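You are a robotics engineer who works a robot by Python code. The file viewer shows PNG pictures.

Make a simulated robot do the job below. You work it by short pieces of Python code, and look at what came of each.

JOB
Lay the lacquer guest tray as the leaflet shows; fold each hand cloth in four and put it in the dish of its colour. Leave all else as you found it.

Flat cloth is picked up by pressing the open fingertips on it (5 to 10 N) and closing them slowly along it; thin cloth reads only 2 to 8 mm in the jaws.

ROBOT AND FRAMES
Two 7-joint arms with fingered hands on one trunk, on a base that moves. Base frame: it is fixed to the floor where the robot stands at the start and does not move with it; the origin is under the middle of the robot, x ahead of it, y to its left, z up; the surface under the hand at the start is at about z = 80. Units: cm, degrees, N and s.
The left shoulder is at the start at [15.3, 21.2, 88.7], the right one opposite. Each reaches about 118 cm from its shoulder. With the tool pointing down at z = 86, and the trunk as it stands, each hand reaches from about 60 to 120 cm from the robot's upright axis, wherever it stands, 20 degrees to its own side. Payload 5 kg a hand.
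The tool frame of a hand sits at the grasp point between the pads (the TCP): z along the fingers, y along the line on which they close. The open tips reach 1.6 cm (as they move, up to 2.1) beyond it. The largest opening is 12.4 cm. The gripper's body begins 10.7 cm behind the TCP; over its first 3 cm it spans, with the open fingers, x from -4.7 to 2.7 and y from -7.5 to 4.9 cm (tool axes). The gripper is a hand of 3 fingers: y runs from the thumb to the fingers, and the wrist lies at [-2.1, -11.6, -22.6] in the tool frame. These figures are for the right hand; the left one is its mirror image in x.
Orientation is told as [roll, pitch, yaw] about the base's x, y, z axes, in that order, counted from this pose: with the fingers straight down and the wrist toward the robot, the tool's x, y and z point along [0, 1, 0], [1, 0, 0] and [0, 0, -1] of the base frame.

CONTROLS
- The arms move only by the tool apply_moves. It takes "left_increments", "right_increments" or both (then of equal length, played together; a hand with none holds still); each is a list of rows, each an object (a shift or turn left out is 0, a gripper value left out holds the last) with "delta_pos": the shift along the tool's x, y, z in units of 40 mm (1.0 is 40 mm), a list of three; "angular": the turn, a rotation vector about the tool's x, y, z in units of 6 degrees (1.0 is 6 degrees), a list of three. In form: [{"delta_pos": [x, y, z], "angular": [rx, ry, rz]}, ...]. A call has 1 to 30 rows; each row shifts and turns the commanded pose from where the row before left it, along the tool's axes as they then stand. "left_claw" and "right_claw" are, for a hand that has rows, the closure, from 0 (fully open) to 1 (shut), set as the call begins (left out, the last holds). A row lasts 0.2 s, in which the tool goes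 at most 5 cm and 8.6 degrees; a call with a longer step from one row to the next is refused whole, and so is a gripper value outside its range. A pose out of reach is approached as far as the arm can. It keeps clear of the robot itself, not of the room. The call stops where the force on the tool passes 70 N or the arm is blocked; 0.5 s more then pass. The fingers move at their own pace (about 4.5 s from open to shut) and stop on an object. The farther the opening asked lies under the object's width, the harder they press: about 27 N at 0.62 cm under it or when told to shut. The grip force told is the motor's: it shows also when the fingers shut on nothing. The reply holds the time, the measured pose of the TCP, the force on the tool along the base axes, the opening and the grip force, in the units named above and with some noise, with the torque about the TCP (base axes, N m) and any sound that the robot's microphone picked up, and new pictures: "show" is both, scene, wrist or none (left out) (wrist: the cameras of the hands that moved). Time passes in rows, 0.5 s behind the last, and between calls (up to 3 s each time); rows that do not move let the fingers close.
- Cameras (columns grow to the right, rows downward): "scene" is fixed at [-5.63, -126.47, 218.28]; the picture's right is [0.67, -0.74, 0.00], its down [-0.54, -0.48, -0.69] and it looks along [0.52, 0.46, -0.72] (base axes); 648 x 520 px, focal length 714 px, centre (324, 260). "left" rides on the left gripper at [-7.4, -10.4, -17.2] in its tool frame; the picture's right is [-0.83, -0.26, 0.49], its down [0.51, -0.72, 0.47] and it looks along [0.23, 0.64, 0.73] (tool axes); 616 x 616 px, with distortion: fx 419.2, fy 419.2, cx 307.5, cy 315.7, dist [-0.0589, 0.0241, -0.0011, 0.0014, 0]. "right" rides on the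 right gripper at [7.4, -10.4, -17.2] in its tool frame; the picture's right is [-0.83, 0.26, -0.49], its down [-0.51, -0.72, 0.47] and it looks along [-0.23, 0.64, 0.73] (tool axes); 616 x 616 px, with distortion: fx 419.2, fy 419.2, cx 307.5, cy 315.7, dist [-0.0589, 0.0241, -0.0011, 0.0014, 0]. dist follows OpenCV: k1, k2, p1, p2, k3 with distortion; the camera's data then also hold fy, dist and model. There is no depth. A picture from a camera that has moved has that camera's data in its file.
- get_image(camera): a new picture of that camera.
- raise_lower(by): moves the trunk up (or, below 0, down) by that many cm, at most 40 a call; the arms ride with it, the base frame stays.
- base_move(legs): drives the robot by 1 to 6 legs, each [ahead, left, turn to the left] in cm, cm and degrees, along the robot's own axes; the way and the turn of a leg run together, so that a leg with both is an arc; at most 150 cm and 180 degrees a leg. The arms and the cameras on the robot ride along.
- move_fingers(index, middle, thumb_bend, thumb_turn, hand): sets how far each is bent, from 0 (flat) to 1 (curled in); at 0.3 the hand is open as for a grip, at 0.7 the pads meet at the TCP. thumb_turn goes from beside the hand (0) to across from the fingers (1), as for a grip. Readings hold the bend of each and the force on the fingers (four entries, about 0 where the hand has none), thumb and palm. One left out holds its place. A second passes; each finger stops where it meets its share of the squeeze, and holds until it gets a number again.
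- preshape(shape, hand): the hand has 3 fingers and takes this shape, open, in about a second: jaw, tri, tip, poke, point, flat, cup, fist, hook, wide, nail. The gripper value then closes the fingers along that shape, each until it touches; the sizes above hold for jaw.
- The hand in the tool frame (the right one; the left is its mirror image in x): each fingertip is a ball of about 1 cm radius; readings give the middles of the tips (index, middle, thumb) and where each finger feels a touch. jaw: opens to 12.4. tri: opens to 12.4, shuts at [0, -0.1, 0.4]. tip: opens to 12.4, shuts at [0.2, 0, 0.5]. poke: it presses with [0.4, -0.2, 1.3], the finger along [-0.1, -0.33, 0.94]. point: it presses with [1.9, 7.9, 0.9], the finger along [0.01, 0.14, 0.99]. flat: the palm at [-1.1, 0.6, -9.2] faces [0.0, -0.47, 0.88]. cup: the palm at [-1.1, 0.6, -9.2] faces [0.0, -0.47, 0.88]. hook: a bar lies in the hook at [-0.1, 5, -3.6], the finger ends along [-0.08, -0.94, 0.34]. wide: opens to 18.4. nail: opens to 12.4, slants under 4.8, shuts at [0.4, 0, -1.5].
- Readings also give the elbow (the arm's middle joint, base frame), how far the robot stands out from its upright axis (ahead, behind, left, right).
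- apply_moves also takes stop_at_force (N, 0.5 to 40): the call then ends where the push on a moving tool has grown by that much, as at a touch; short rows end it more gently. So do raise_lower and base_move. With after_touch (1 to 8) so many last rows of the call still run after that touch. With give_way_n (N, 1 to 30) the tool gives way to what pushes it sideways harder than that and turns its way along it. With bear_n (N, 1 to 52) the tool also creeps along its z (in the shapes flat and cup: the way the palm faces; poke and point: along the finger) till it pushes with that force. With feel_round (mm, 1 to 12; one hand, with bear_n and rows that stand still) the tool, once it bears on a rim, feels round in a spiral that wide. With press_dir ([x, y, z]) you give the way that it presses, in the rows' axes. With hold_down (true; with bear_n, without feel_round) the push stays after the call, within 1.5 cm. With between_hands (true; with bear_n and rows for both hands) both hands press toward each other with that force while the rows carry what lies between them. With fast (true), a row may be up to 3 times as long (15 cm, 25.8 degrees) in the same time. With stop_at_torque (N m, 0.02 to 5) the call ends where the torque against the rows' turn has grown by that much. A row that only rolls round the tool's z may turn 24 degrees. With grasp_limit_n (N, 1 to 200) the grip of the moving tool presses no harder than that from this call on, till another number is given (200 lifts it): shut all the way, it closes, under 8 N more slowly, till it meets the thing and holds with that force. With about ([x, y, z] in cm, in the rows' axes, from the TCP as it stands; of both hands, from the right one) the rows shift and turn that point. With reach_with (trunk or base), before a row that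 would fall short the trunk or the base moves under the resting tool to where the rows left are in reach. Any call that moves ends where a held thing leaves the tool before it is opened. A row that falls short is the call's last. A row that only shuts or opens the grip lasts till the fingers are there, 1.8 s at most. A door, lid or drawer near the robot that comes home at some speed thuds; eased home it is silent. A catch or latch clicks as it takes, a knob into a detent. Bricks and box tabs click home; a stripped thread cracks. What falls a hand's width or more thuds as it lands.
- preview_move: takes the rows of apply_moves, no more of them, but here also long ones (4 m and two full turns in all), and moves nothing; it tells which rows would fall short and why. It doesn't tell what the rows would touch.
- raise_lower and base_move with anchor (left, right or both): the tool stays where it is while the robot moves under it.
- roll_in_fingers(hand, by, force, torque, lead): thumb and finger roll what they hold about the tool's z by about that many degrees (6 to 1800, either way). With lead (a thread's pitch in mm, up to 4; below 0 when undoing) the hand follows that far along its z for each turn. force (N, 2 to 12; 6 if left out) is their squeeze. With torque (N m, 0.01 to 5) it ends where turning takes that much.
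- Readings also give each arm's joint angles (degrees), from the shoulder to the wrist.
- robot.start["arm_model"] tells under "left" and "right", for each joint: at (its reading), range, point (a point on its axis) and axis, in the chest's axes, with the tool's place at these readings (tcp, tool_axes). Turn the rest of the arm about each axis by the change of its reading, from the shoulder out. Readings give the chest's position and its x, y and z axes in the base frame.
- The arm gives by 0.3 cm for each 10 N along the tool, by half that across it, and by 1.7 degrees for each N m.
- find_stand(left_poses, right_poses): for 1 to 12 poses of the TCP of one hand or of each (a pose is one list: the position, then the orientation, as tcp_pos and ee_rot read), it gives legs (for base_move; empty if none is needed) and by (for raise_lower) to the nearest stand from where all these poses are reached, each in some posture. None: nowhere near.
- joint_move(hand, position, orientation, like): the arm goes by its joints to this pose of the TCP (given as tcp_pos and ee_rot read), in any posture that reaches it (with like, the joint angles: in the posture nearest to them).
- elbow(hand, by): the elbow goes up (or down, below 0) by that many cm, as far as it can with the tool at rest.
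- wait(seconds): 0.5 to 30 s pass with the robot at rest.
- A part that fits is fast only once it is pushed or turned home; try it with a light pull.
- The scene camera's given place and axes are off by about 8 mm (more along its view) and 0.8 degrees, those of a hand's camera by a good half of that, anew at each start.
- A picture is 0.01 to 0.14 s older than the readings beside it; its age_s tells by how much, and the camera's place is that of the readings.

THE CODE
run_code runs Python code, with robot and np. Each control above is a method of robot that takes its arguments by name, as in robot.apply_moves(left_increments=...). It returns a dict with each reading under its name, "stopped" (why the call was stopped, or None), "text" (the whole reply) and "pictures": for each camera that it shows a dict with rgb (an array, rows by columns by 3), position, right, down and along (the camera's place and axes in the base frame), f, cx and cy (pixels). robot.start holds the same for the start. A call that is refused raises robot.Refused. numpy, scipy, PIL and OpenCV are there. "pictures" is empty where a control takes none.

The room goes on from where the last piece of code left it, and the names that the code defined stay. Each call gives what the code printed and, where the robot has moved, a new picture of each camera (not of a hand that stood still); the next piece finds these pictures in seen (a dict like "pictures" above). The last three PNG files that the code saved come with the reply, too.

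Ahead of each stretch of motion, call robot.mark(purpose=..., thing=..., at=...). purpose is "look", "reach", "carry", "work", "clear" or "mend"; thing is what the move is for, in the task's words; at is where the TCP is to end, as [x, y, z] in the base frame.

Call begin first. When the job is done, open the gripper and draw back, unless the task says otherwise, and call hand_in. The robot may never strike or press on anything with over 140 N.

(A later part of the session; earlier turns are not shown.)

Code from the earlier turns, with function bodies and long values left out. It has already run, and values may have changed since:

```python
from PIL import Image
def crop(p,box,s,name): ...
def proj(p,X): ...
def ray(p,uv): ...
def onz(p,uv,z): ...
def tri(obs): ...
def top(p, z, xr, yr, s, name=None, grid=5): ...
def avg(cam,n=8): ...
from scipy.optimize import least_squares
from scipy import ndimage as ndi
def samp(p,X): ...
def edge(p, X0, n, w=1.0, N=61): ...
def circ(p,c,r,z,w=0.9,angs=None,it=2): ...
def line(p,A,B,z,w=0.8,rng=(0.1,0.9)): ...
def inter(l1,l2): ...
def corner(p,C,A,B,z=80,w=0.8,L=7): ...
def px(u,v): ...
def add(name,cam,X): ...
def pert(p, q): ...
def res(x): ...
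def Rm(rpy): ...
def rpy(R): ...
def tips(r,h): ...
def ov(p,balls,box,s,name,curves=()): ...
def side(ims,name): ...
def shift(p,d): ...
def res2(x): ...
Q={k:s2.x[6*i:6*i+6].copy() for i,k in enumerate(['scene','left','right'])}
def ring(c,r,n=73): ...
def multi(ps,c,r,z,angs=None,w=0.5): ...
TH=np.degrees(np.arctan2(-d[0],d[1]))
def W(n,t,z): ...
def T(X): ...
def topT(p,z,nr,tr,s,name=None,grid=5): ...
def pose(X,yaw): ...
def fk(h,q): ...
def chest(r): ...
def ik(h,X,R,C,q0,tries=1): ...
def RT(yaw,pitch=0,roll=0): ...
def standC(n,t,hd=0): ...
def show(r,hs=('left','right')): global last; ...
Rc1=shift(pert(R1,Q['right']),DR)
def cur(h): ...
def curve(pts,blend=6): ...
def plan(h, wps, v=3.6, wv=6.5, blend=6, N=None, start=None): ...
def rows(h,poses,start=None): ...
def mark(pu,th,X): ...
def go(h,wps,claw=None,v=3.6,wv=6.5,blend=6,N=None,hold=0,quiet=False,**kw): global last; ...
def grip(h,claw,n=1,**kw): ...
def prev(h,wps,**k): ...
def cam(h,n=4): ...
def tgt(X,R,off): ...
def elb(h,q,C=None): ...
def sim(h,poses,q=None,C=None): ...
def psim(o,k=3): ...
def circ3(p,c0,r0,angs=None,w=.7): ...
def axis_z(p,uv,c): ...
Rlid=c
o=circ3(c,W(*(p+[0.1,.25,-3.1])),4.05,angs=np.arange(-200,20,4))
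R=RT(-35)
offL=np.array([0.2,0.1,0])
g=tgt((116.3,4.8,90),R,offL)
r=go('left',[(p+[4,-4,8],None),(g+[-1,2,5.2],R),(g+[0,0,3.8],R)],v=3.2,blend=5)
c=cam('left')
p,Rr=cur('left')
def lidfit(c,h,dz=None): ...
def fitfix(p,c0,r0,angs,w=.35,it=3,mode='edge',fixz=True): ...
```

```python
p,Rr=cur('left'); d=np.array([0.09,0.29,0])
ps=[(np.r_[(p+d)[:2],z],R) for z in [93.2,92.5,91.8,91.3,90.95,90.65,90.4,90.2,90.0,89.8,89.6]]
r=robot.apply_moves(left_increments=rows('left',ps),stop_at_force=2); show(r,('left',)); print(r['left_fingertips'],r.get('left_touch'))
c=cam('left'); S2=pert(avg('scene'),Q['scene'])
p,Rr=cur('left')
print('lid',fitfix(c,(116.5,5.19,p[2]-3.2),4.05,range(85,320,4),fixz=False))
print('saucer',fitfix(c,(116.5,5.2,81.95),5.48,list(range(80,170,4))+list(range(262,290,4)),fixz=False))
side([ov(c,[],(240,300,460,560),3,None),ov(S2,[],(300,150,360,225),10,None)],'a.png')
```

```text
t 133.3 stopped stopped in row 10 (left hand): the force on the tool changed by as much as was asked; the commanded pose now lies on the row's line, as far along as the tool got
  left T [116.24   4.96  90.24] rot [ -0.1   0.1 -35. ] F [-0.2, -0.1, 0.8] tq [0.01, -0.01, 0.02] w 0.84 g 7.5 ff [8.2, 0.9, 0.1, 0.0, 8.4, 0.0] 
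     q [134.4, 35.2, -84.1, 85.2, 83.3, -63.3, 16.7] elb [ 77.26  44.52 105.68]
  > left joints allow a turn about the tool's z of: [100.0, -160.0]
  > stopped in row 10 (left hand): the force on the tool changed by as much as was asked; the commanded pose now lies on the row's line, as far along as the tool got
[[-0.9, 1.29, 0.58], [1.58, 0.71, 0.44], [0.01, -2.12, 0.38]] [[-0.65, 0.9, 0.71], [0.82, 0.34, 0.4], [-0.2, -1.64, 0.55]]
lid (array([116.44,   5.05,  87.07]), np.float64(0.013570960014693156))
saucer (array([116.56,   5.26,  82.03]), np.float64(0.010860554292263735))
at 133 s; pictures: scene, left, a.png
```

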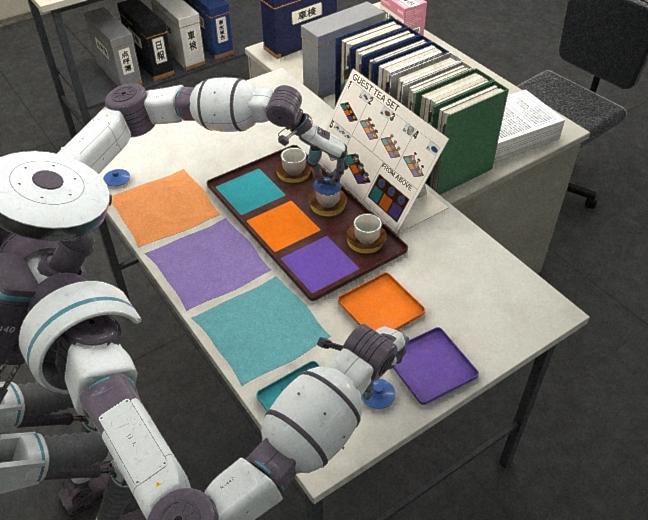

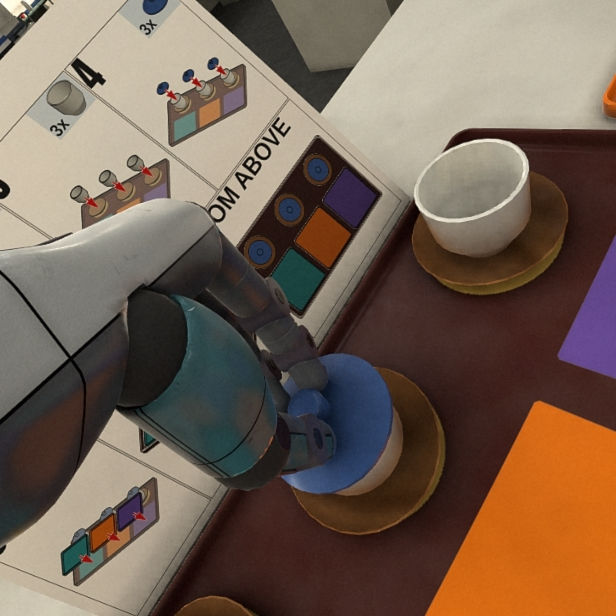

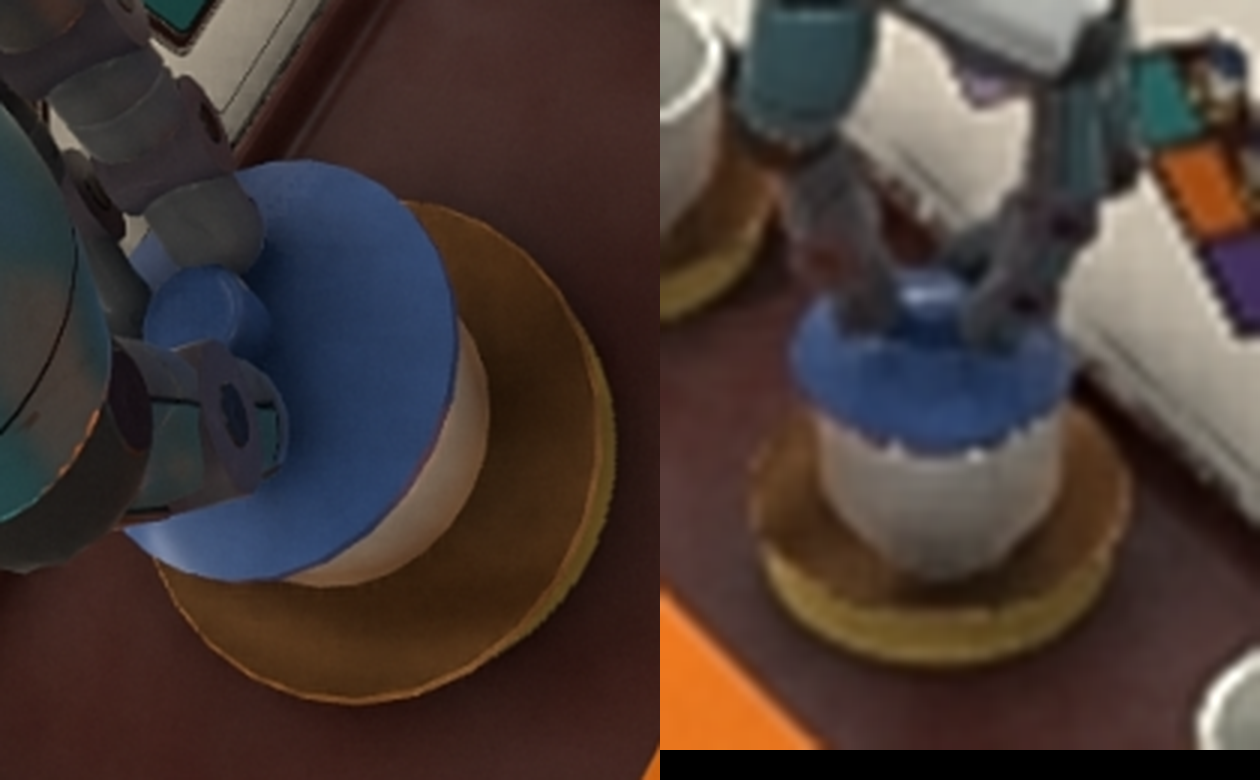

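```python
mark('clear','lid',(116.2,5,95))
r=grip('left',0.72)
p,Rr=cur('left')
r=go('left',[(p+[0,0,4.5],None)],v=1.8)
c=cam('left'); S2=pert(avg('scene'),Q['scene'])
print('lid',fitfix(c,(116.5,5.1,87.0),4.05,range(0,360,4),fixz=False), circ3(c,W(116.5,5.1,87.0),4.05,w=.4))
print('saucer',fitfix(c,(116.5,5.2,81.95),5.48,list(range(80,170,4))+list(range(262,290,4)),fixz=False))
side([ov(c,[],(240,330,460,590),3,None),ov(S2,[],(300,150,360,225),10,None)],'a.png')
```

```text
t 134.8 stopped None
  left T [116.25   4.96  90.22] rot [ -0.1   0.  -35. ] F [-0.1, -0.4, 0.0] tq [0.05, -0.02, 0.02] w 3.57 g 0.0 ff [0.1, 0.0, 0.1, 0.0, 0.1, 0.0] 
     q [134.4, 35.2, -84.1, 85.3, 83.2, -63.3, 16.8] elb [ 77.26  44.52 105.68]
  > left joints allow a turn about the tool's z of: [100.0, -160.0]
t 136.1 stopped None
  left T [116.24   5.03  94.72] rot [ -0.1   0.  -35. ] F [0.1, -0.2, -0.3] tq [0.0, 0.0, 0.0] w 3.55 g 0.1 ff [0.1, 0.1, 0.0, 0.0, 0.0, 0.1] 
     q [136.5, 34.4, -81.9, 83.7, 85.0, -66.7, 15.6] elb [ 77.44  43.94 107.4 ]
  > left joints allow a turn about the tool's z of: [100.0, -160.0]
lid (array([116.69,   5.14,  86.82]), np.float64(0.04406888699305611)) (array([116.57,   5.12,  86.91]), array([3.96, 2.61]), np.float64(0.01657098829581516))
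saucer (array([116.54,   5.29,  82.1 ]), np.float64(0.013932252870595185))
at 136 s; pictures: scene, left, a.png
```

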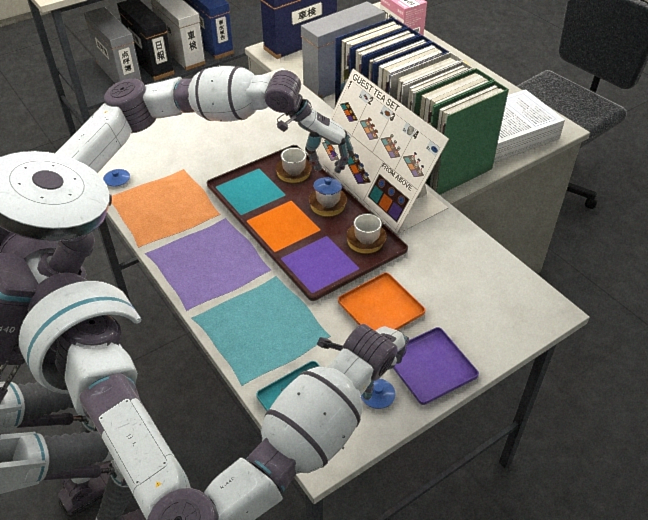

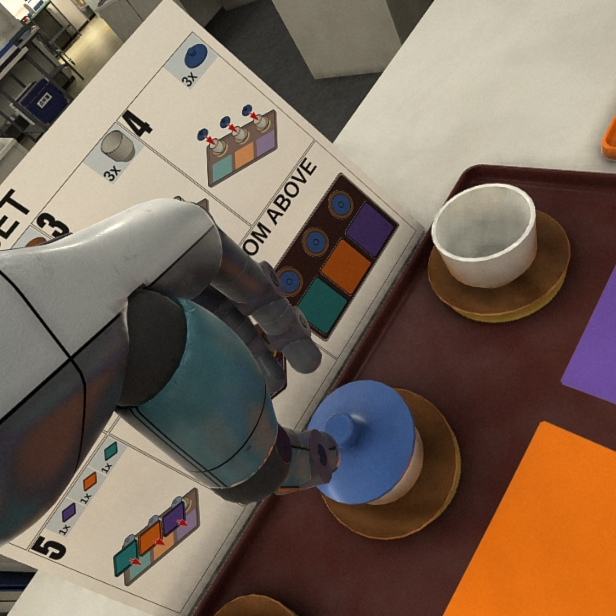

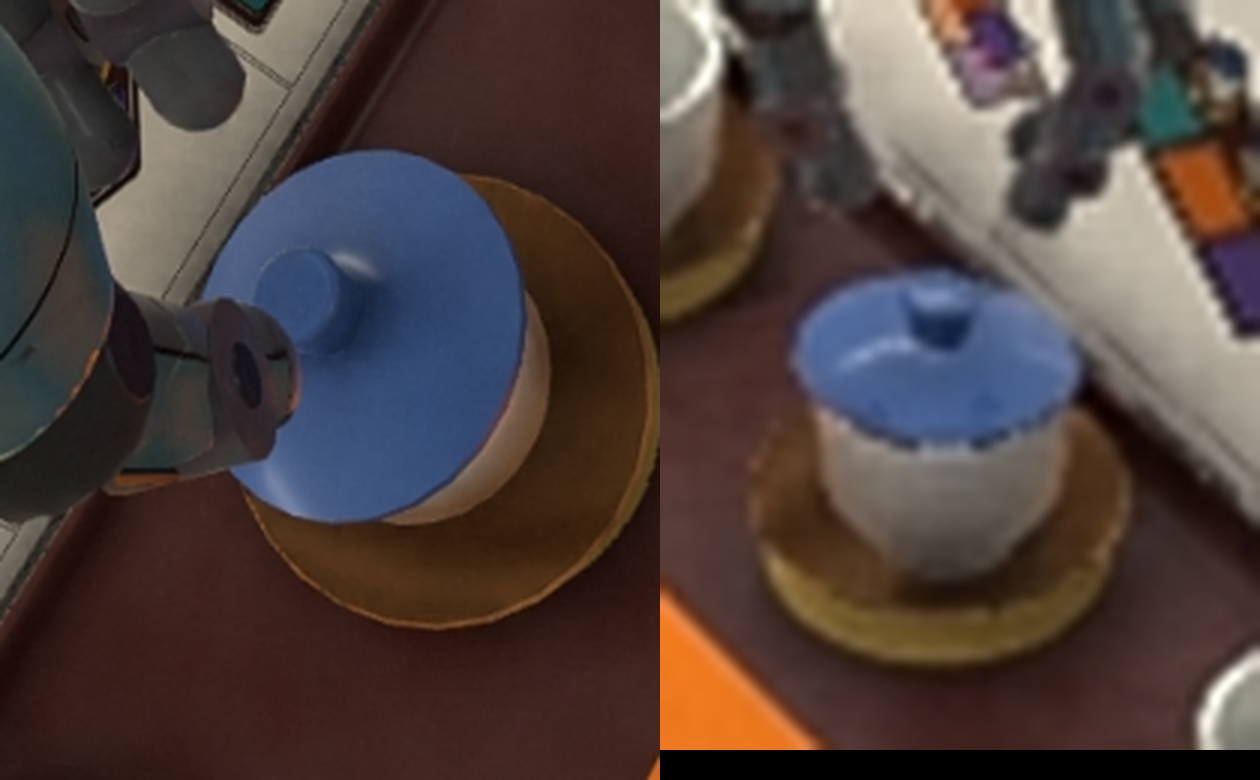

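```python
print('level lid',circ3(Rlid,W(88.15,-55.77,80.6),4.05,w=.4),circ3(Rc1,W(88.14,-55.38,80.4),4.05,w=.4))
def ring3(c,r,n,N=73):
    n=np.array(n,float);n/=np.linalg.norm(n);u=np.cross(n,[0,1,0]);u/=np.linalg.norm(u);v=np.cross(n,u);a=np.linspace(0,2*np.pi,N)
    return np.array(c)+r*(np.cos(a)[:,None]*u+np.sin(a)[:,None]*v)
def lidcurves(cen,tilt,col):
    n=W(np.tan(np.radians(tilt[0])),np.tan(np.radians(tilt[1])),1);n/=np.linalg.norm(n)
    return [(ring3(W(*cen),4.05,n),col),(ring3(W(*cen)+2.05*n,.97,n),col)]
S8=pert(avg('scene',16),Q['scene'])
side([ov(c,[],(290,365,440,515),4.5,None,curves=lidcurves((116.57,5.12,86.91),(4,2.6),'lime')+lidcurves((116.69,5.14,86.82),(0,0),'red')),
      ov(S8,[],(305,168,352,215),14,None,curves=lidcurves((116.5,4.9,87.0),(4,2.6),'lime')+lidcurves((116.5,4.9,87.0),(0,0),'red'))],'a.png')
print(circ3(S8,W(116.5,4.9,87.0),4.05,w=.5), circ3(S8,W(88.14,-55.38,80.4),4.05,w=.5,angs=np.arange(-170,30,5)))
```

```text
level lid (array([ 88.16, -55.78,  80.57]), array([-0.4 , -0.27]), np.float64(0.010706808006669455)) (array([ 88.15, -55.38,  80.28]), array([-0.28, -0.28]), np.float64(0.008336377045743415))
(array([115.51,   3.73,  88.31]), array([ 3.41, -0.31]), np.float64(0.07421570313731785)) (array([ 88.89, -54.62,  78.84]), array([-1.76, -2.29]), np.float64(0.02611771769394089))
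at 136 s; pictures: a.png
```

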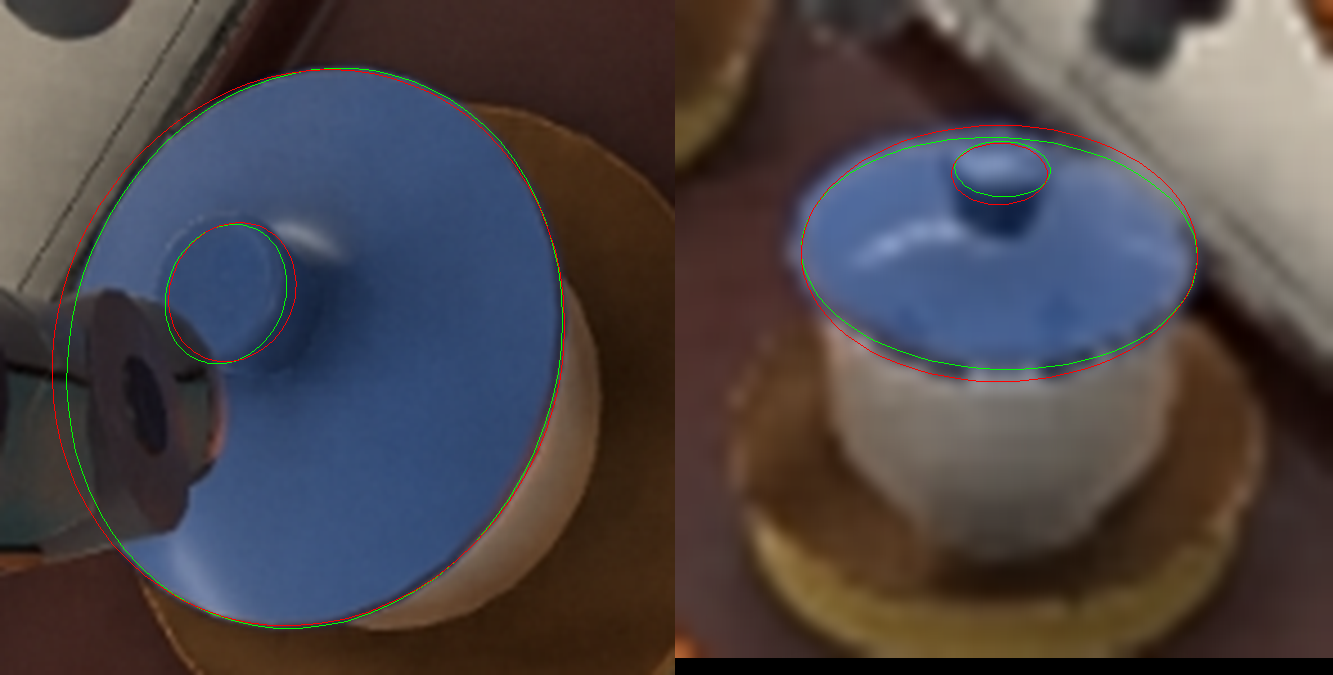

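```python
mark('mend','lid',(116.55,5.13,89.8))
r=go('left',[((116.55,5.13,90.25),R)],v=1.2,quiet=True)
r=grip('left',1.0,grasp_limit_n=5); print(r['left_fingertips'],r.get('left_touch'))
c=cam('left'); print(circ3(c,W(116.7,5.2,86.8),4.05,w=.5,angs=np.arange(70,305,4)))
```

```text
t 139.6 stopped None
  left T [116.55   5.06  90.28] rot [ -0.1   0.  -35. ] F [-0.1, -0.6, 1.3] tq [0.03, 0.0, 0.02] w 0.84 g 3.3 ff [3.0, 0.0, 0.0, 0.1, 2.6, 0.1] 
     q [134.2, 35.0, -83.8, 84.7, 83.3, -63.4, 16.2] elb [ 77.4   44.36 105.61]
  > left joints allow a turn about the tool's z of: [100.0, -160.0]
[[-0.81, 1.3, 0.48], [1.53, 0.95, 0.49], [0.0, -1.95, 0.33]] [[-0.45, 0.81, 0.84], None, [0.02, -1.21, 0.84]]
(array([116.92,   5.22,  86.54]), array([-2.95, -0.12]), np.float64(0.008555677664074501))
at 140 s; pictures: scene, left
```

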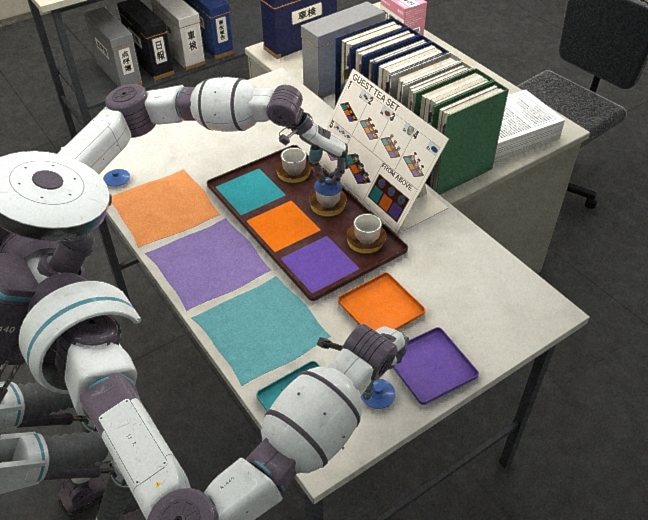

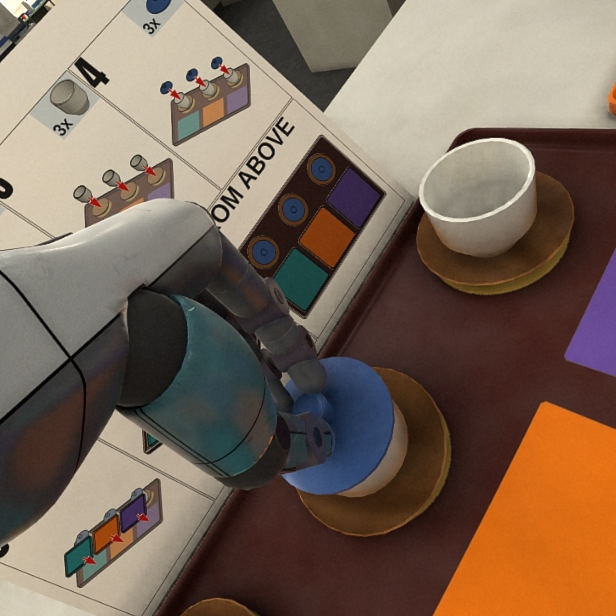

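```python
mark('clear','lid',(116.5,5.1,95))
r=grip('left',0.72)
p,Rr=cur('left')
r=go('left',[(p+[0,0,4.5],None)],v=1.8,quiet=True)
c=cam('left'); S8=pert(avg('scene',8),Q['scene'])
o=circ3(c,W(116.8,5.2,86.6),4.05,w=.4);print(o)
print('saucer',fitfix(c,(116.5,5.2,81.95),5.48,list(range(80,170,4))+list(range(262,290,4)),fixz=False))
side([ov(c,[],(290,365,470,545),4,None,curves=lidcurves(o[0],o[1],'lime')),ov(S8,[],(305,168,352,220),14,None)],'a.png')
```

```text
t 141.1 stopped None
  left T [116.58   5.08  90.22] rot [ -0.1   0.  -35. ] F [0.0, -0.1, -0.2] tq [0.0, 0.0, 0.0] w 3.38 g 0.0 ff [0.1, 0.1, 0.0, 0.1, 0.0, 0.1] 
     q [134.2, 35.0, -83.8, 84.7, 83.3, -63.4, 16.2] elb [ 77.4   44.36 105.61]
  > left joints allow a turn about the tool's z of: [100.0, -160.0]
(array([116.91,   5.26,  86.4 ]), array([-1.63,  1.04]), np.float64(0.014368619888261325))
saucer (array([116.55,   5.29,  82.  ]), np.float64(0.008630128595663589))
at 143 s; pictures: scene, left, a.png
```

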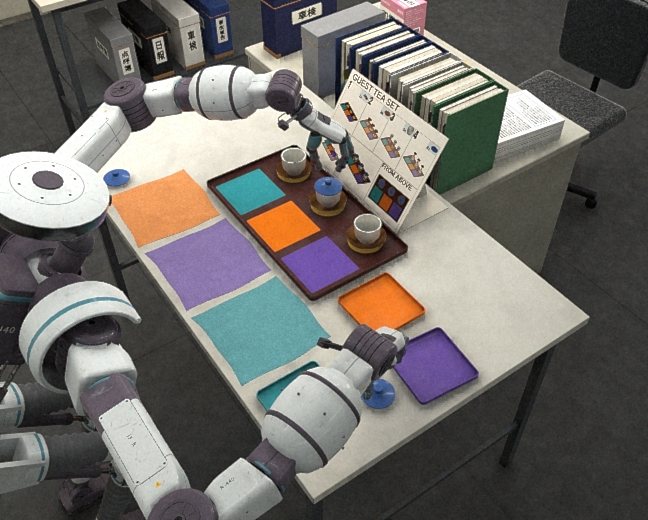

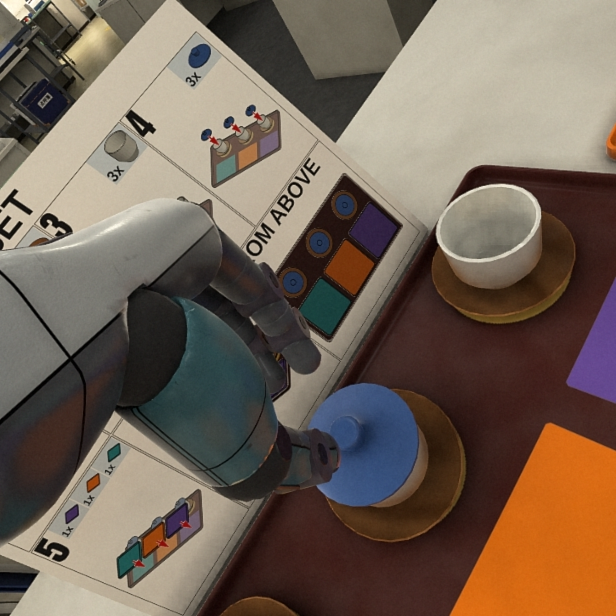

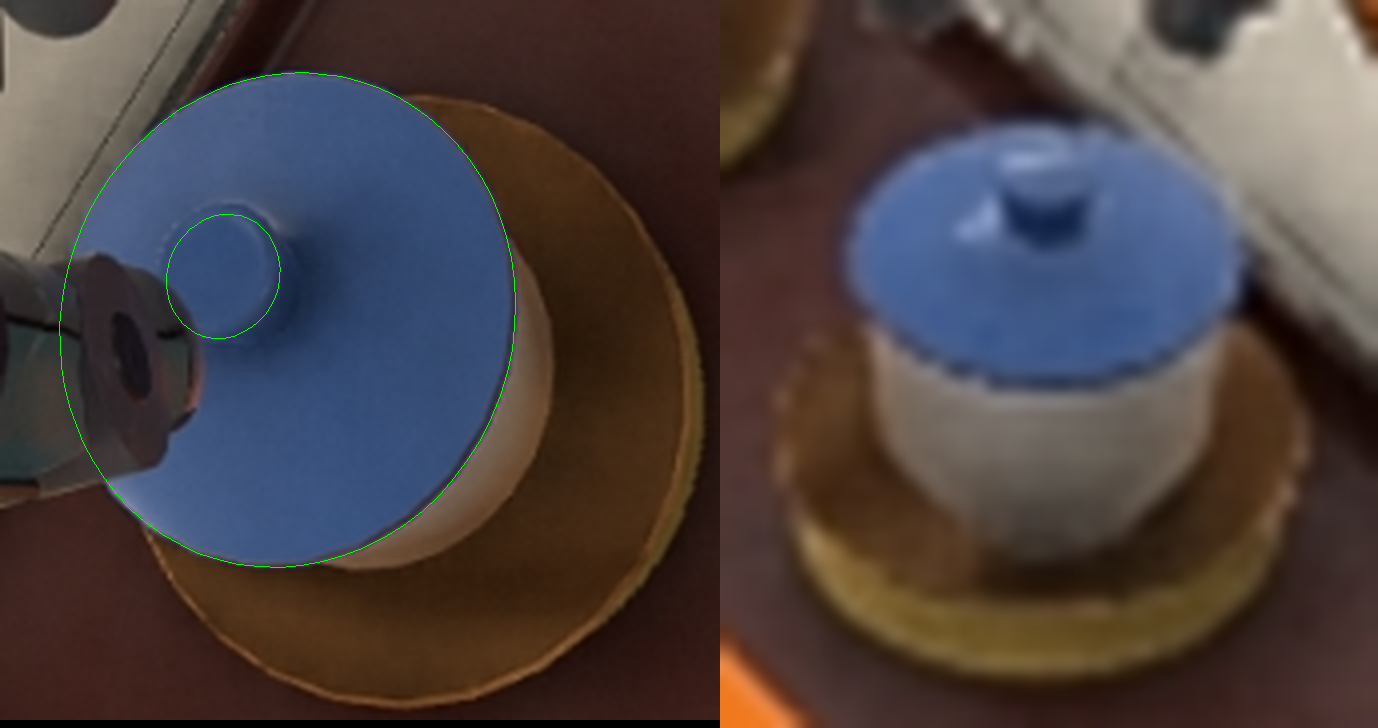

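```python
p,_R=cur('left'); R=RT(-25)
g=tgt((70.55,51.65,83.4),R,(0.25,0.3,0))
wp=[((108,13,95),None),(g+[1,-1,8],R),(g+[0,0,2.2],R)]
psim(sim('left',plan('left',wp,blend=5)),5)
mark('reach','lid',g)
r=go('left',wp,blend=5)
c=cam('left'); o=fitfix(c,(70.55,51.65,80.3),4.05,range(60,330,4),w=.6,fixz=False); print(o)
ov(c,[(X,.85,'red') for X in tips(r,'left')],(220,300,420,520),4.5,'a.png',curves=lidcurves(o[0],(0,0),'lime'))
```

```text
[115.66   5.92  94.77] [137.  36. -83.  85.  86. -66.  16.] 0.01 [ 76.83  44.89 107.73]
   [103.83  17.26  94.59] [138.  55. -81. 106.  87. -68.  19.] 0.0 [ 66.14  57.01 106.54]
   [91.76 29.56 93.41] [137.  76. -80. 121.  91. -68.  16.] 0.0 [ 50.6   65.35 104.43]
   [79.7  41.86 92.23] [138.  99. -79. 128.  99. -69.   3.] 0.0 [ 32.13  67.33 101.91]
   [70.32 51.41 86.44] [138. 117. -85. 129. 104. -66. -14.] 0.0 [17.8  63.66 99.46]
   [70.17 51.55 85.6 ] [138. 117. -86. 129. 103. -65. -15.] 0.01 [17.45 63.51 99.41]
t 147.3 stopped None
  left T [70.15 51.47 85.52] rot [  0.   -0.2 -25.3] F [-0.3, -0.2, 0.0] tq [0.04, -0.04, 0.02] w 3.31 g 0.0 ff [0.1, 0.1, 0.0, 0.1, 0.0, 0.0] 
     q [137.1, 117.6, -86.0, 129.2, 103.3, -64.4, -15.1] elb [17.37 63.45 99.7 ]
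  > left joints allow a turn about the tool's z of: [110.0, -70.0]
(array([70.68, 51.62, 80.2 ]), np.float64(0.015425291849439304))
at 147 s; pictures: scene, left, a.png
```

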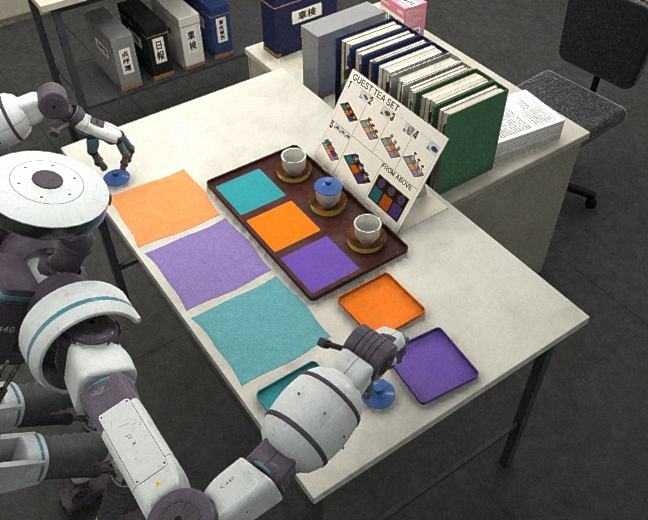

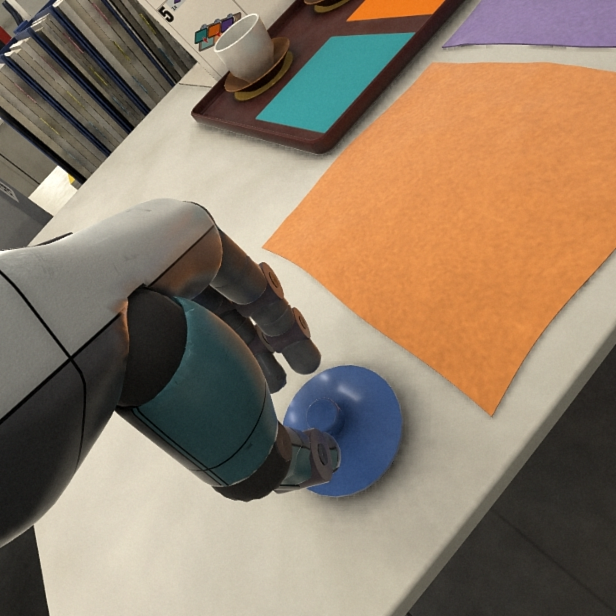

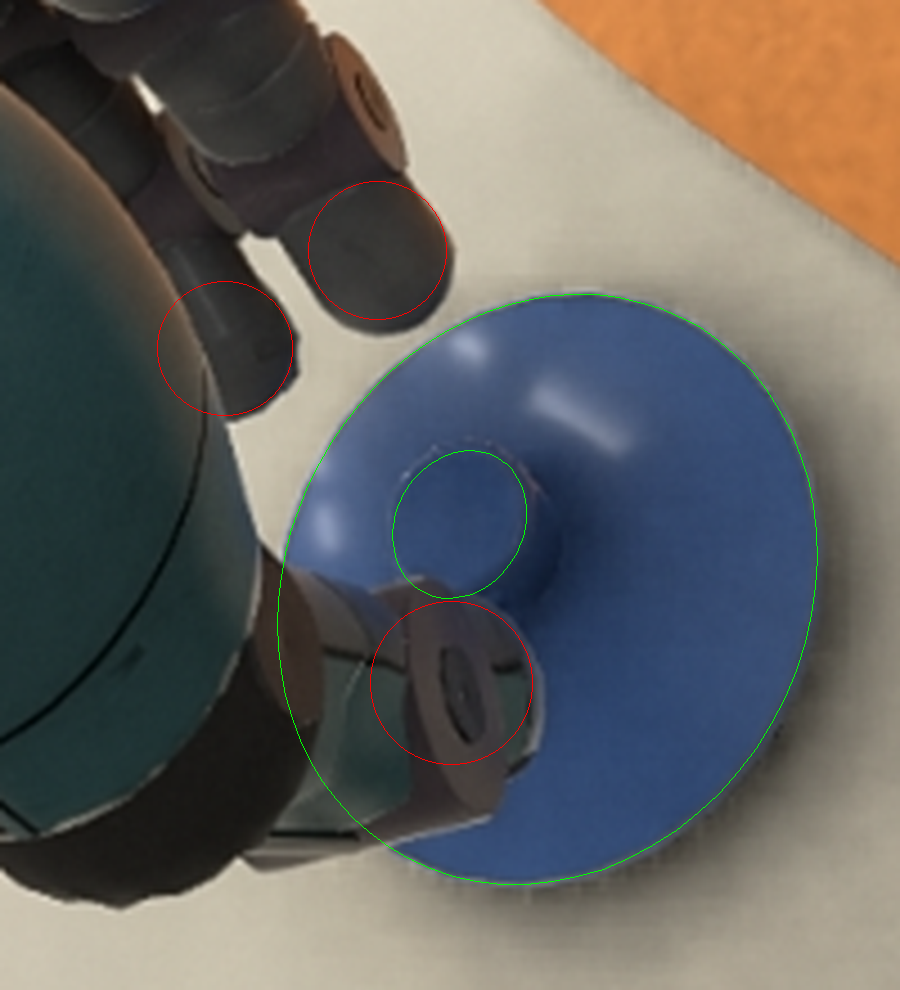

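```python
g=tgt((70.68,51.62,83.38),R,(0.35,0.35,0))
r=go('left',[(g,R)],v=0.7,stop_at_force=2)
r=grip('left',1.0,grasp_limit_n=7); print(r['left_fingertips'],r.get('left_touch'))
assert r['left_grasp_force']>5 and r['left_finger forces'][4]>3
p,_R=cur('left'); R=RT(-35); offL=np.array([0.35,0.35,0])
g=tgt((116.5,23.2,89.8),R,offL)
mark('carry','lid',g)
r=go('left',[(p+[0,0,9],None),(g+[-2,1,5.5],R),(g+[0,0,4.4],R)],v=3.2,blend=5)
c=cam('left'); print(r['left_fingertips'],r.get('left_touch')); p,Rr=cur('left')
sa=fitfix(c,(116.35,23.1,81.95),5.48,list(range(80,170,4))+list(range(262,290,4)),fixz=False); print('saucer',sa)
cu=fitfix(c,(116.5,23.1,sa[0][2]+4.55),3.5,range(115,245,4),mode='ridge'); print('cup',cu)
li=fitfix(c,p+T(Rr@offL)+[0,0,-3.2],4.05,list(range(85,125,4))+list(range(235,320,4)),fixz=False); print('lid',li,Rr.T@W(*(li[0]-p)))
ov(c,[],(240,300,480,560),4,'a.png',curves=[(ring(W(*cu[0]),3.5),'lime'),(ring(W(*sa[0]),5.48),'red')]+lidcurves(li[0],(0,0),'yellow'))
```

```text
t 148.9 stopped None
  left T [70.28 51.5  83.42] rot [  0.1   0.3 -24.7] F [-0.1, -0.2, 0.2] tq [0.04, -0.01, 0.02] w 3.31 g 0.1 ff [0.0, 0.0, 0.0, 0.0, 0.1, 0.1] 
     q [136.2, 117.7, -88.1, 129.6, 101.4, -62.3, -14.8] elb [17.15 63.37 99.69]
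  > left joints allow a turn about the tool's z of: [120.0, -60.0]
t 150.9 stopped None
  left T [70.24 51.44 83.5 ] rot [  0.    0.2 -24.7] F [-0.2, -0.2, 3.0] tq [-0.04, -0.02, 0.0] w 1.01 g 7.0 ff [11.3, 2.6, 0.0, 0.0, 7.3, 0.1] 
     q [136.3, 117.8, -88.1, 129.6, 101.5, -62.3, -14.8] elb [17.15 63.37 99.69]
  > left joints allow a turn about the tool's z of: [120.0, -60.0]
[[-0.85, 1.32, 0.49], [1.5, 0.9, 0.42], [0.06, -2.08, 0.44]] [[-0.68, 1.01, 1.01], [0.93, 0.42, 0.26], [0.14, -1.3, 0.35]]
t 155.8 stopped None
  left T [116.08  23.1   94.14] rot [ -0.1  -0.1 -35. ] F [0.2, 0.0, -0.2] tq [0.02, 0.02, 0.0] w 1.03 g 6.7 ff [7.4, 1.5, 0.0, 0.0, 7.0, 0.0] 
     q [135.3, 48.2, -80.8, 82.9, 92.4, -66.7, -0.1] elb [ 70.58  53.1  106.  ]
  > left joints allow a turn about the tool's z of: [90.0, -170.0]
[[-0.84, 1.3, 0.48], [1.5, 0.9, 0.42], [-0.04, -2.12, 0.4]] [[-0.48, 0.8, 0.59], [0.82, 0.42, 0.25], [0.11, -1.33, 0.26]]
saucer (array([116.32,  23.14,  82.08]), np.float64(0.009272143171885183))
cup (array([116.39,  23.09,  86.63]), np.float64(0.011795826990161462))
lid (array([116.42,  23.37,  90.97]), np.float64(0.00858657006955621)) [0.42 0.12 3.17]
at 156 s; pictures: scene, left, a.png
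```

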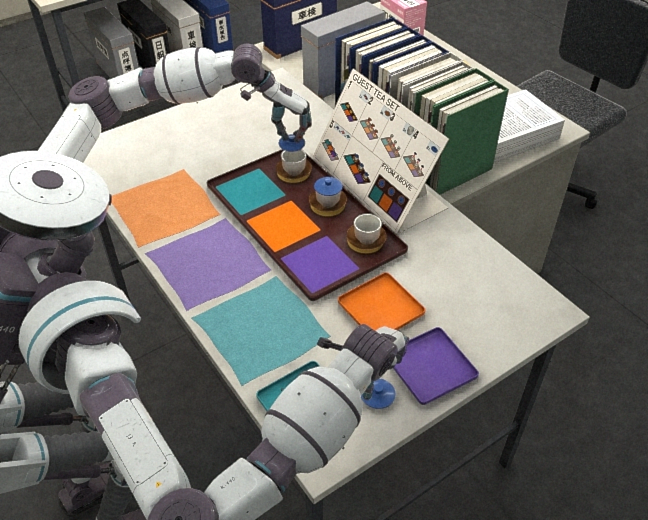

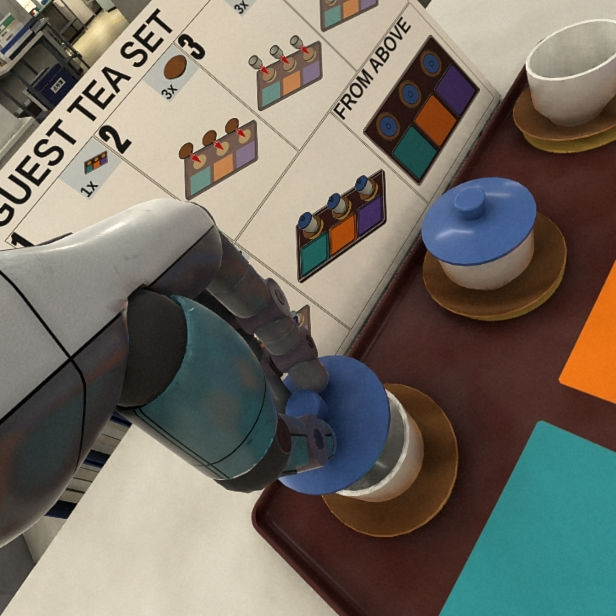

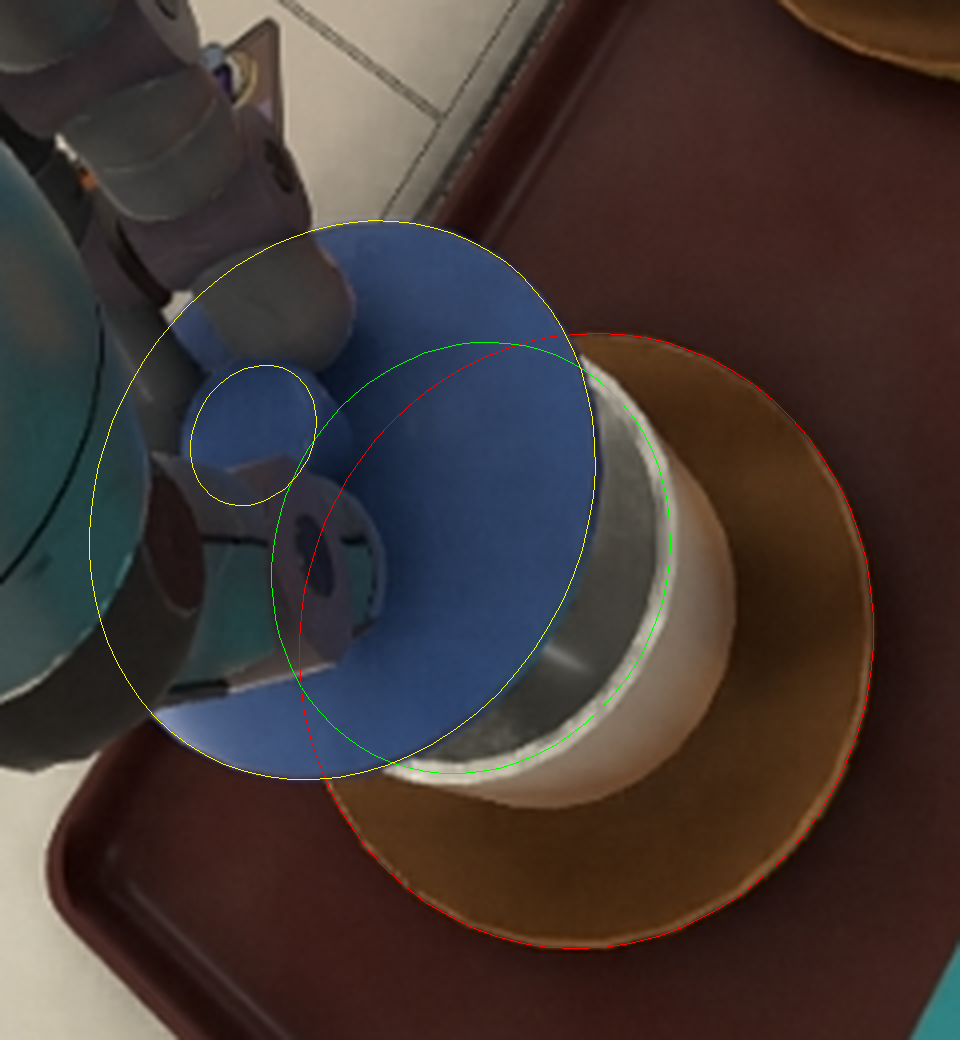

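```python
p,Rr=cur('left'); d=np.array([0.08,-0.24,0])
ps=[(np.r_[(p+d)[:2],z],R) for z in [93.6,92.7,91.8,91.1,90.6,90.3,90.1,89.9,89.7,89.5,89.3]]
r=robot.apply_moves(left_increments=rows('left',ps),stop_at_force=2); show(r,('left',)); print(r['left_fingertips'],r.get('left_touch'))
c=cam('left'); p,Rr=cur('left')
print('lid',fitfix(c,p+T(Rr@offL)+[0,0,-3.2],4.05,list(range(85,125,4))+list(range(235,320,4)),fixz=False))
print('saucer',fitfix(c,(116.35,23.1,81.95),5.48,list(range(80,170,4))+list(range(262,290,4)),fixz=False))
```

```text
t 159.0 stopped stopped in row 11 (left hand): the force on the tool changed by as much as was asked; the commanded pose now lies on the row's line, as far along as the tool got
  left T [116.09  22.95  89.72] rot [ -0.1  -0.3 -35. ] F [0.1, 0.0, 0.3] tq [-0.02, -0.03, 0.02] w 1.04 g 7.1 ff [8.5, 1.6, 0.0, 0.0, 7.1, 0.0] 
     q [131.6, 48.9, -80.7, 84.5, 90.2, -63.7, 0.4] elb [ 70.26  53.55 103.8 ]
  > left joints allow a turn about the tool's z of: [100.0, -180.0]
  > stopped in row 11 (left hand): the force on the tool changed by as much as was asked; the commanded pose now lies on the row's line, as far along as the tool got
[[-0.84, 1.3, 0.48], [1.5, 0.9, 0.42], [-0.04, -2.12, 0.4]] [[-0.64, 0.92, 0.69], [0.84, 0.4, 0.26], [0.12, -1.31, 0.35]]
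lid (array([116.42,  23.17,  86.57]), np.float64(0.008693823115948351))
saucer (array([116.26,  23.16,  82.03]), np.float64(0.014592806222555321))
at 159 s; pictures: scene, left
```

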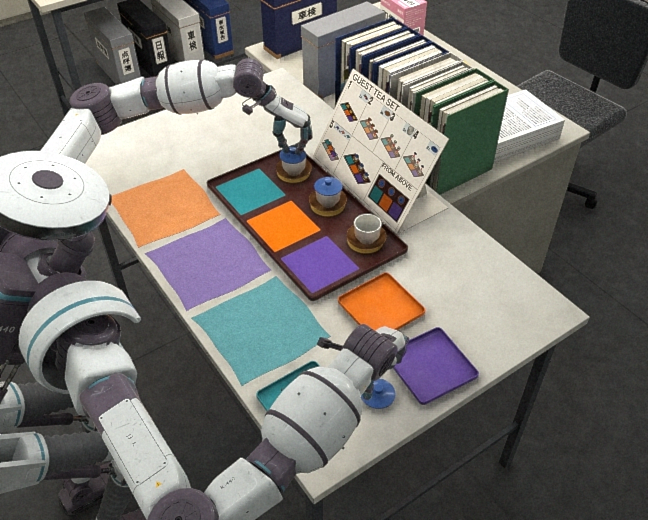

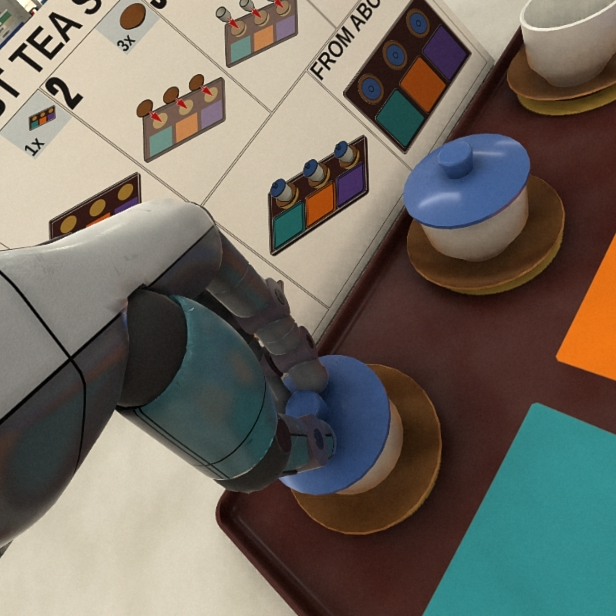

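```python
mark('clear','lid',(92,50,96))
r=grip('left',0.72)
p,_R=cur('left')
r=go('left',[(p+[0,0,6.5],None),((92,50,96),RT(-40))],blend=4,claw=0.72,quiet=True)
R=RT(25)
g=tgt((88.16,-55.78,83.6),R,(-0.25,0.1,0))
mark('reach','lid',g)
r=go('right',[(g+[0,0,1.3],R)],claw=0.74,N=13)
c=cam('right'); o=fitfix(c,(88.16,-55.78,80.57),4.05,range(30,300,4),w=.6,fixz=False); print(o,r['right_fingertips'])
ov(c,[(X,.85,'red') for X in tips(r,'right')],(196,300,396,520),4.5,'a.png',curves=lidcurves(o[0],(0,0),'lime'))
```

```text
t 160.5 stopped None
  left T [116.1   22.94  89.7 ] rot [  0.   -0.2 -35. ] F [-0.2, 0.0, 0.5] tq [0.04, -0.01, 0.02] w 3.55 g 0.1 ff [0.1, 0.0, 0.1, 0.0, 0.0, 0.0] 
     q [131.7, 48.8, -80.8, 84.5, 90.1, -63.8, 0.4] elb [ 70.26  53.55 103.8 ]
  > left joints allow a turn about the tool's z of: [100.0, -180.0]
t 166.5 stopped None
  right T [ 87.98 -55.66  84.86] rot [ 0.   0.1 25. ] F [0.3, -0.1, 0.1] tq [0.01, 0.05, 0.02] w 3.38 g 0.0 ff [0.0, 0.0, 0.1, 0.1, 0.0, 0.1] 
     q [107.1, 97.5, -63.5, 111.6, 101.2, -56.7, -11.5] elb [ 34.95 -70.66 104.79]
  > right joints allow a turn about the tool's z of: [100.0, -170.0]
(array([ 88.23, -55.7 ,  80.59]), np.float64(0.012221157584439979)) [[0.9, 2.57, 0.54], [-1.65, 2.53, 0.46], [0.0, -2.68, 0.35]]
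at 167 s; pictures: scene, right, left, a.png
```

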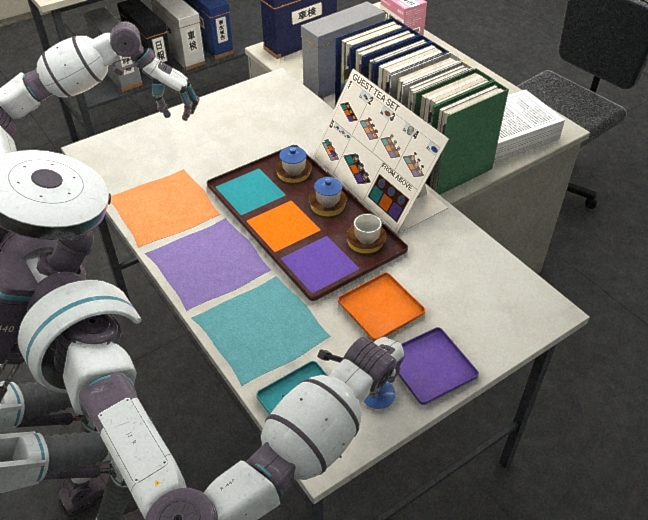

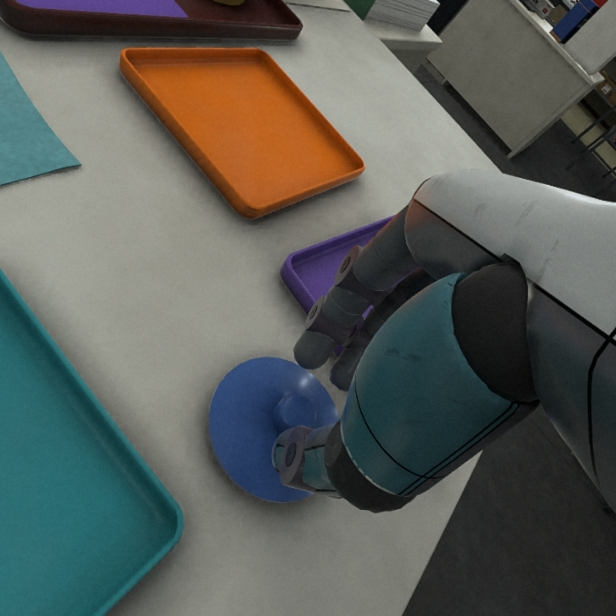

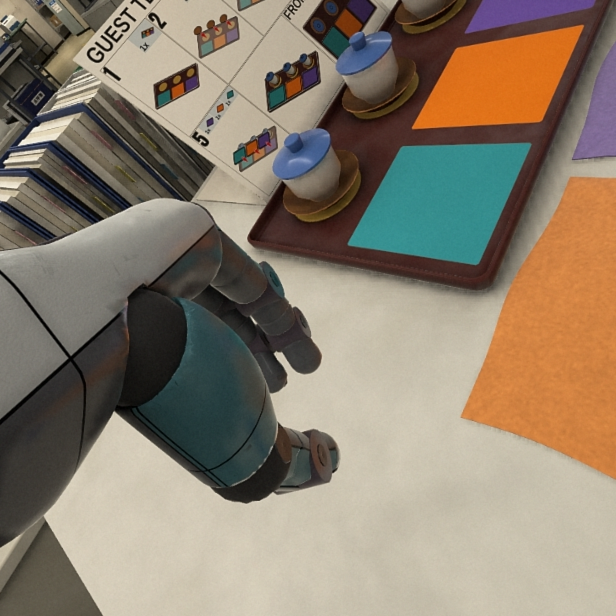

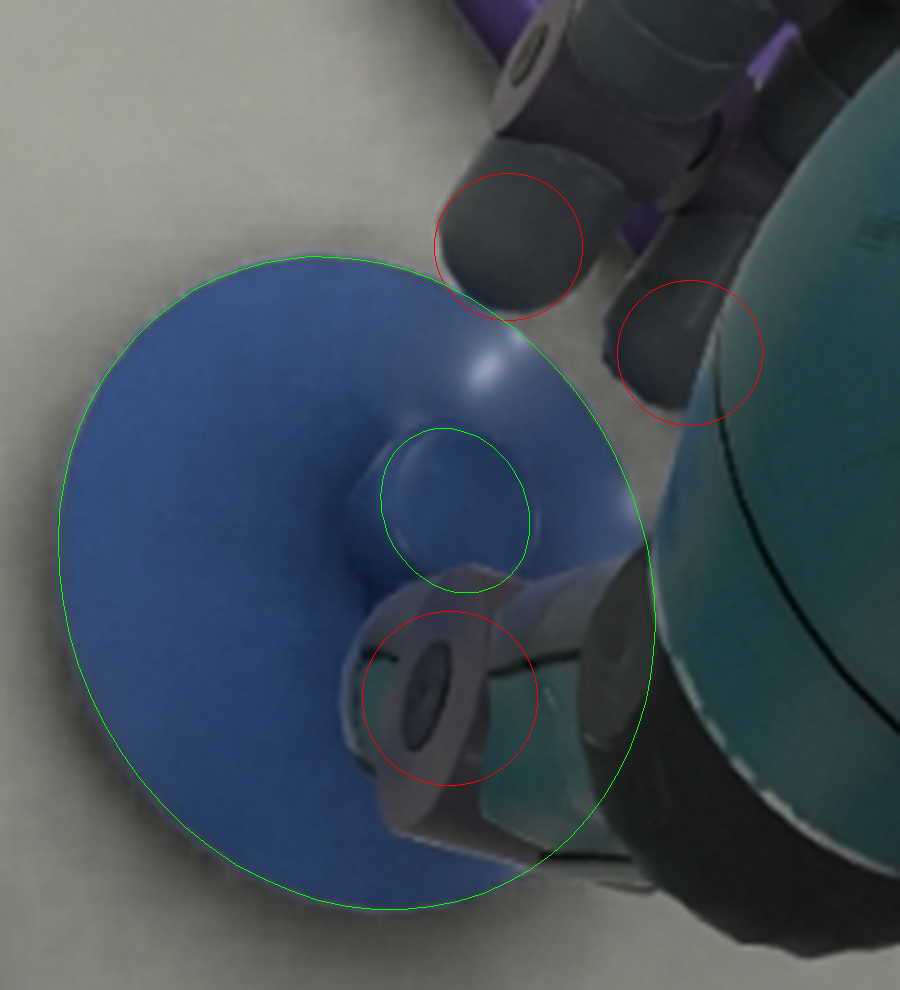

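```python
g=tgt((88.2,-55.72,83.0),R,(-0.25,0.15,0))
p,_R=cur('right')
ps=[(np.r_[g[:2],z],R) for z in [84.5,84.15,83.9,83.7,83.5,83.35,83.2,83.05]]
r=robot.apply_moves(right_increments=rows('right',ps),stop_at_force=1.5); show(r,('right',))
r=grip('right',1.0,grasp_limit_n=7); print(r['right_fingertips'],r.get('right_touch'))
```

```text
t 168.8 stopped stopped in row 8 (right hand): the force on the tool changed by as much as was asked; the commanded pose now lies on the row's line, as far along as the tool got
  right T [ 87.92 -55.55  83.24] rot [-0.1  0.1 25. ] F [0.3, -0.3, 0.6] tq [0.02, 0.03, 0.02] w 3.4 g 0.0 ff [0.1, 0.5, 0.0, 0.0, 0.1, 0.1] 
     q [105.9, 97.7, -64.5, 112.0, 100.6, -54.5, -11.7] elb [ 34.85 -70.71 104.91]
  > right joints allow a turn about the tool's z of: [110.0, -170.0]
  > stopped in row 8 (right hand): the force on the tool changed by as much as was asked; the commanded pose now lies on the row's line, as far along as the tool got
t 170.8 stopped None
  right T [ 87.94 -55.58  83.5 ] rot [ 0.  -0.3 24.9] F [0.0, -0.6, 5.4] tq [0.07, -0.05, -0.01] w 1.14 g 7.2 ff [11.0, 0.5, 0.1, 0.0, 7.5, 0.1] 
     q [106.0, 97.8, -64.4, 112.0, 100.8, -54.4, -11.8] elb [ 34.73 -70.6  104.91]
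  > right joints allow a turn about the tool's z of: [110.0, -170.0]
[[0.9, 1.1, 0.49], [-1.6, 0.86, 0.35], [0.02, -2.3, 0.38]] [[0.61, 0.91, 1.2], [-0.91, 0.24, 0.33], [-0.14, -1.57, 0.36]]
at 171 s; pictures: scene, right
```

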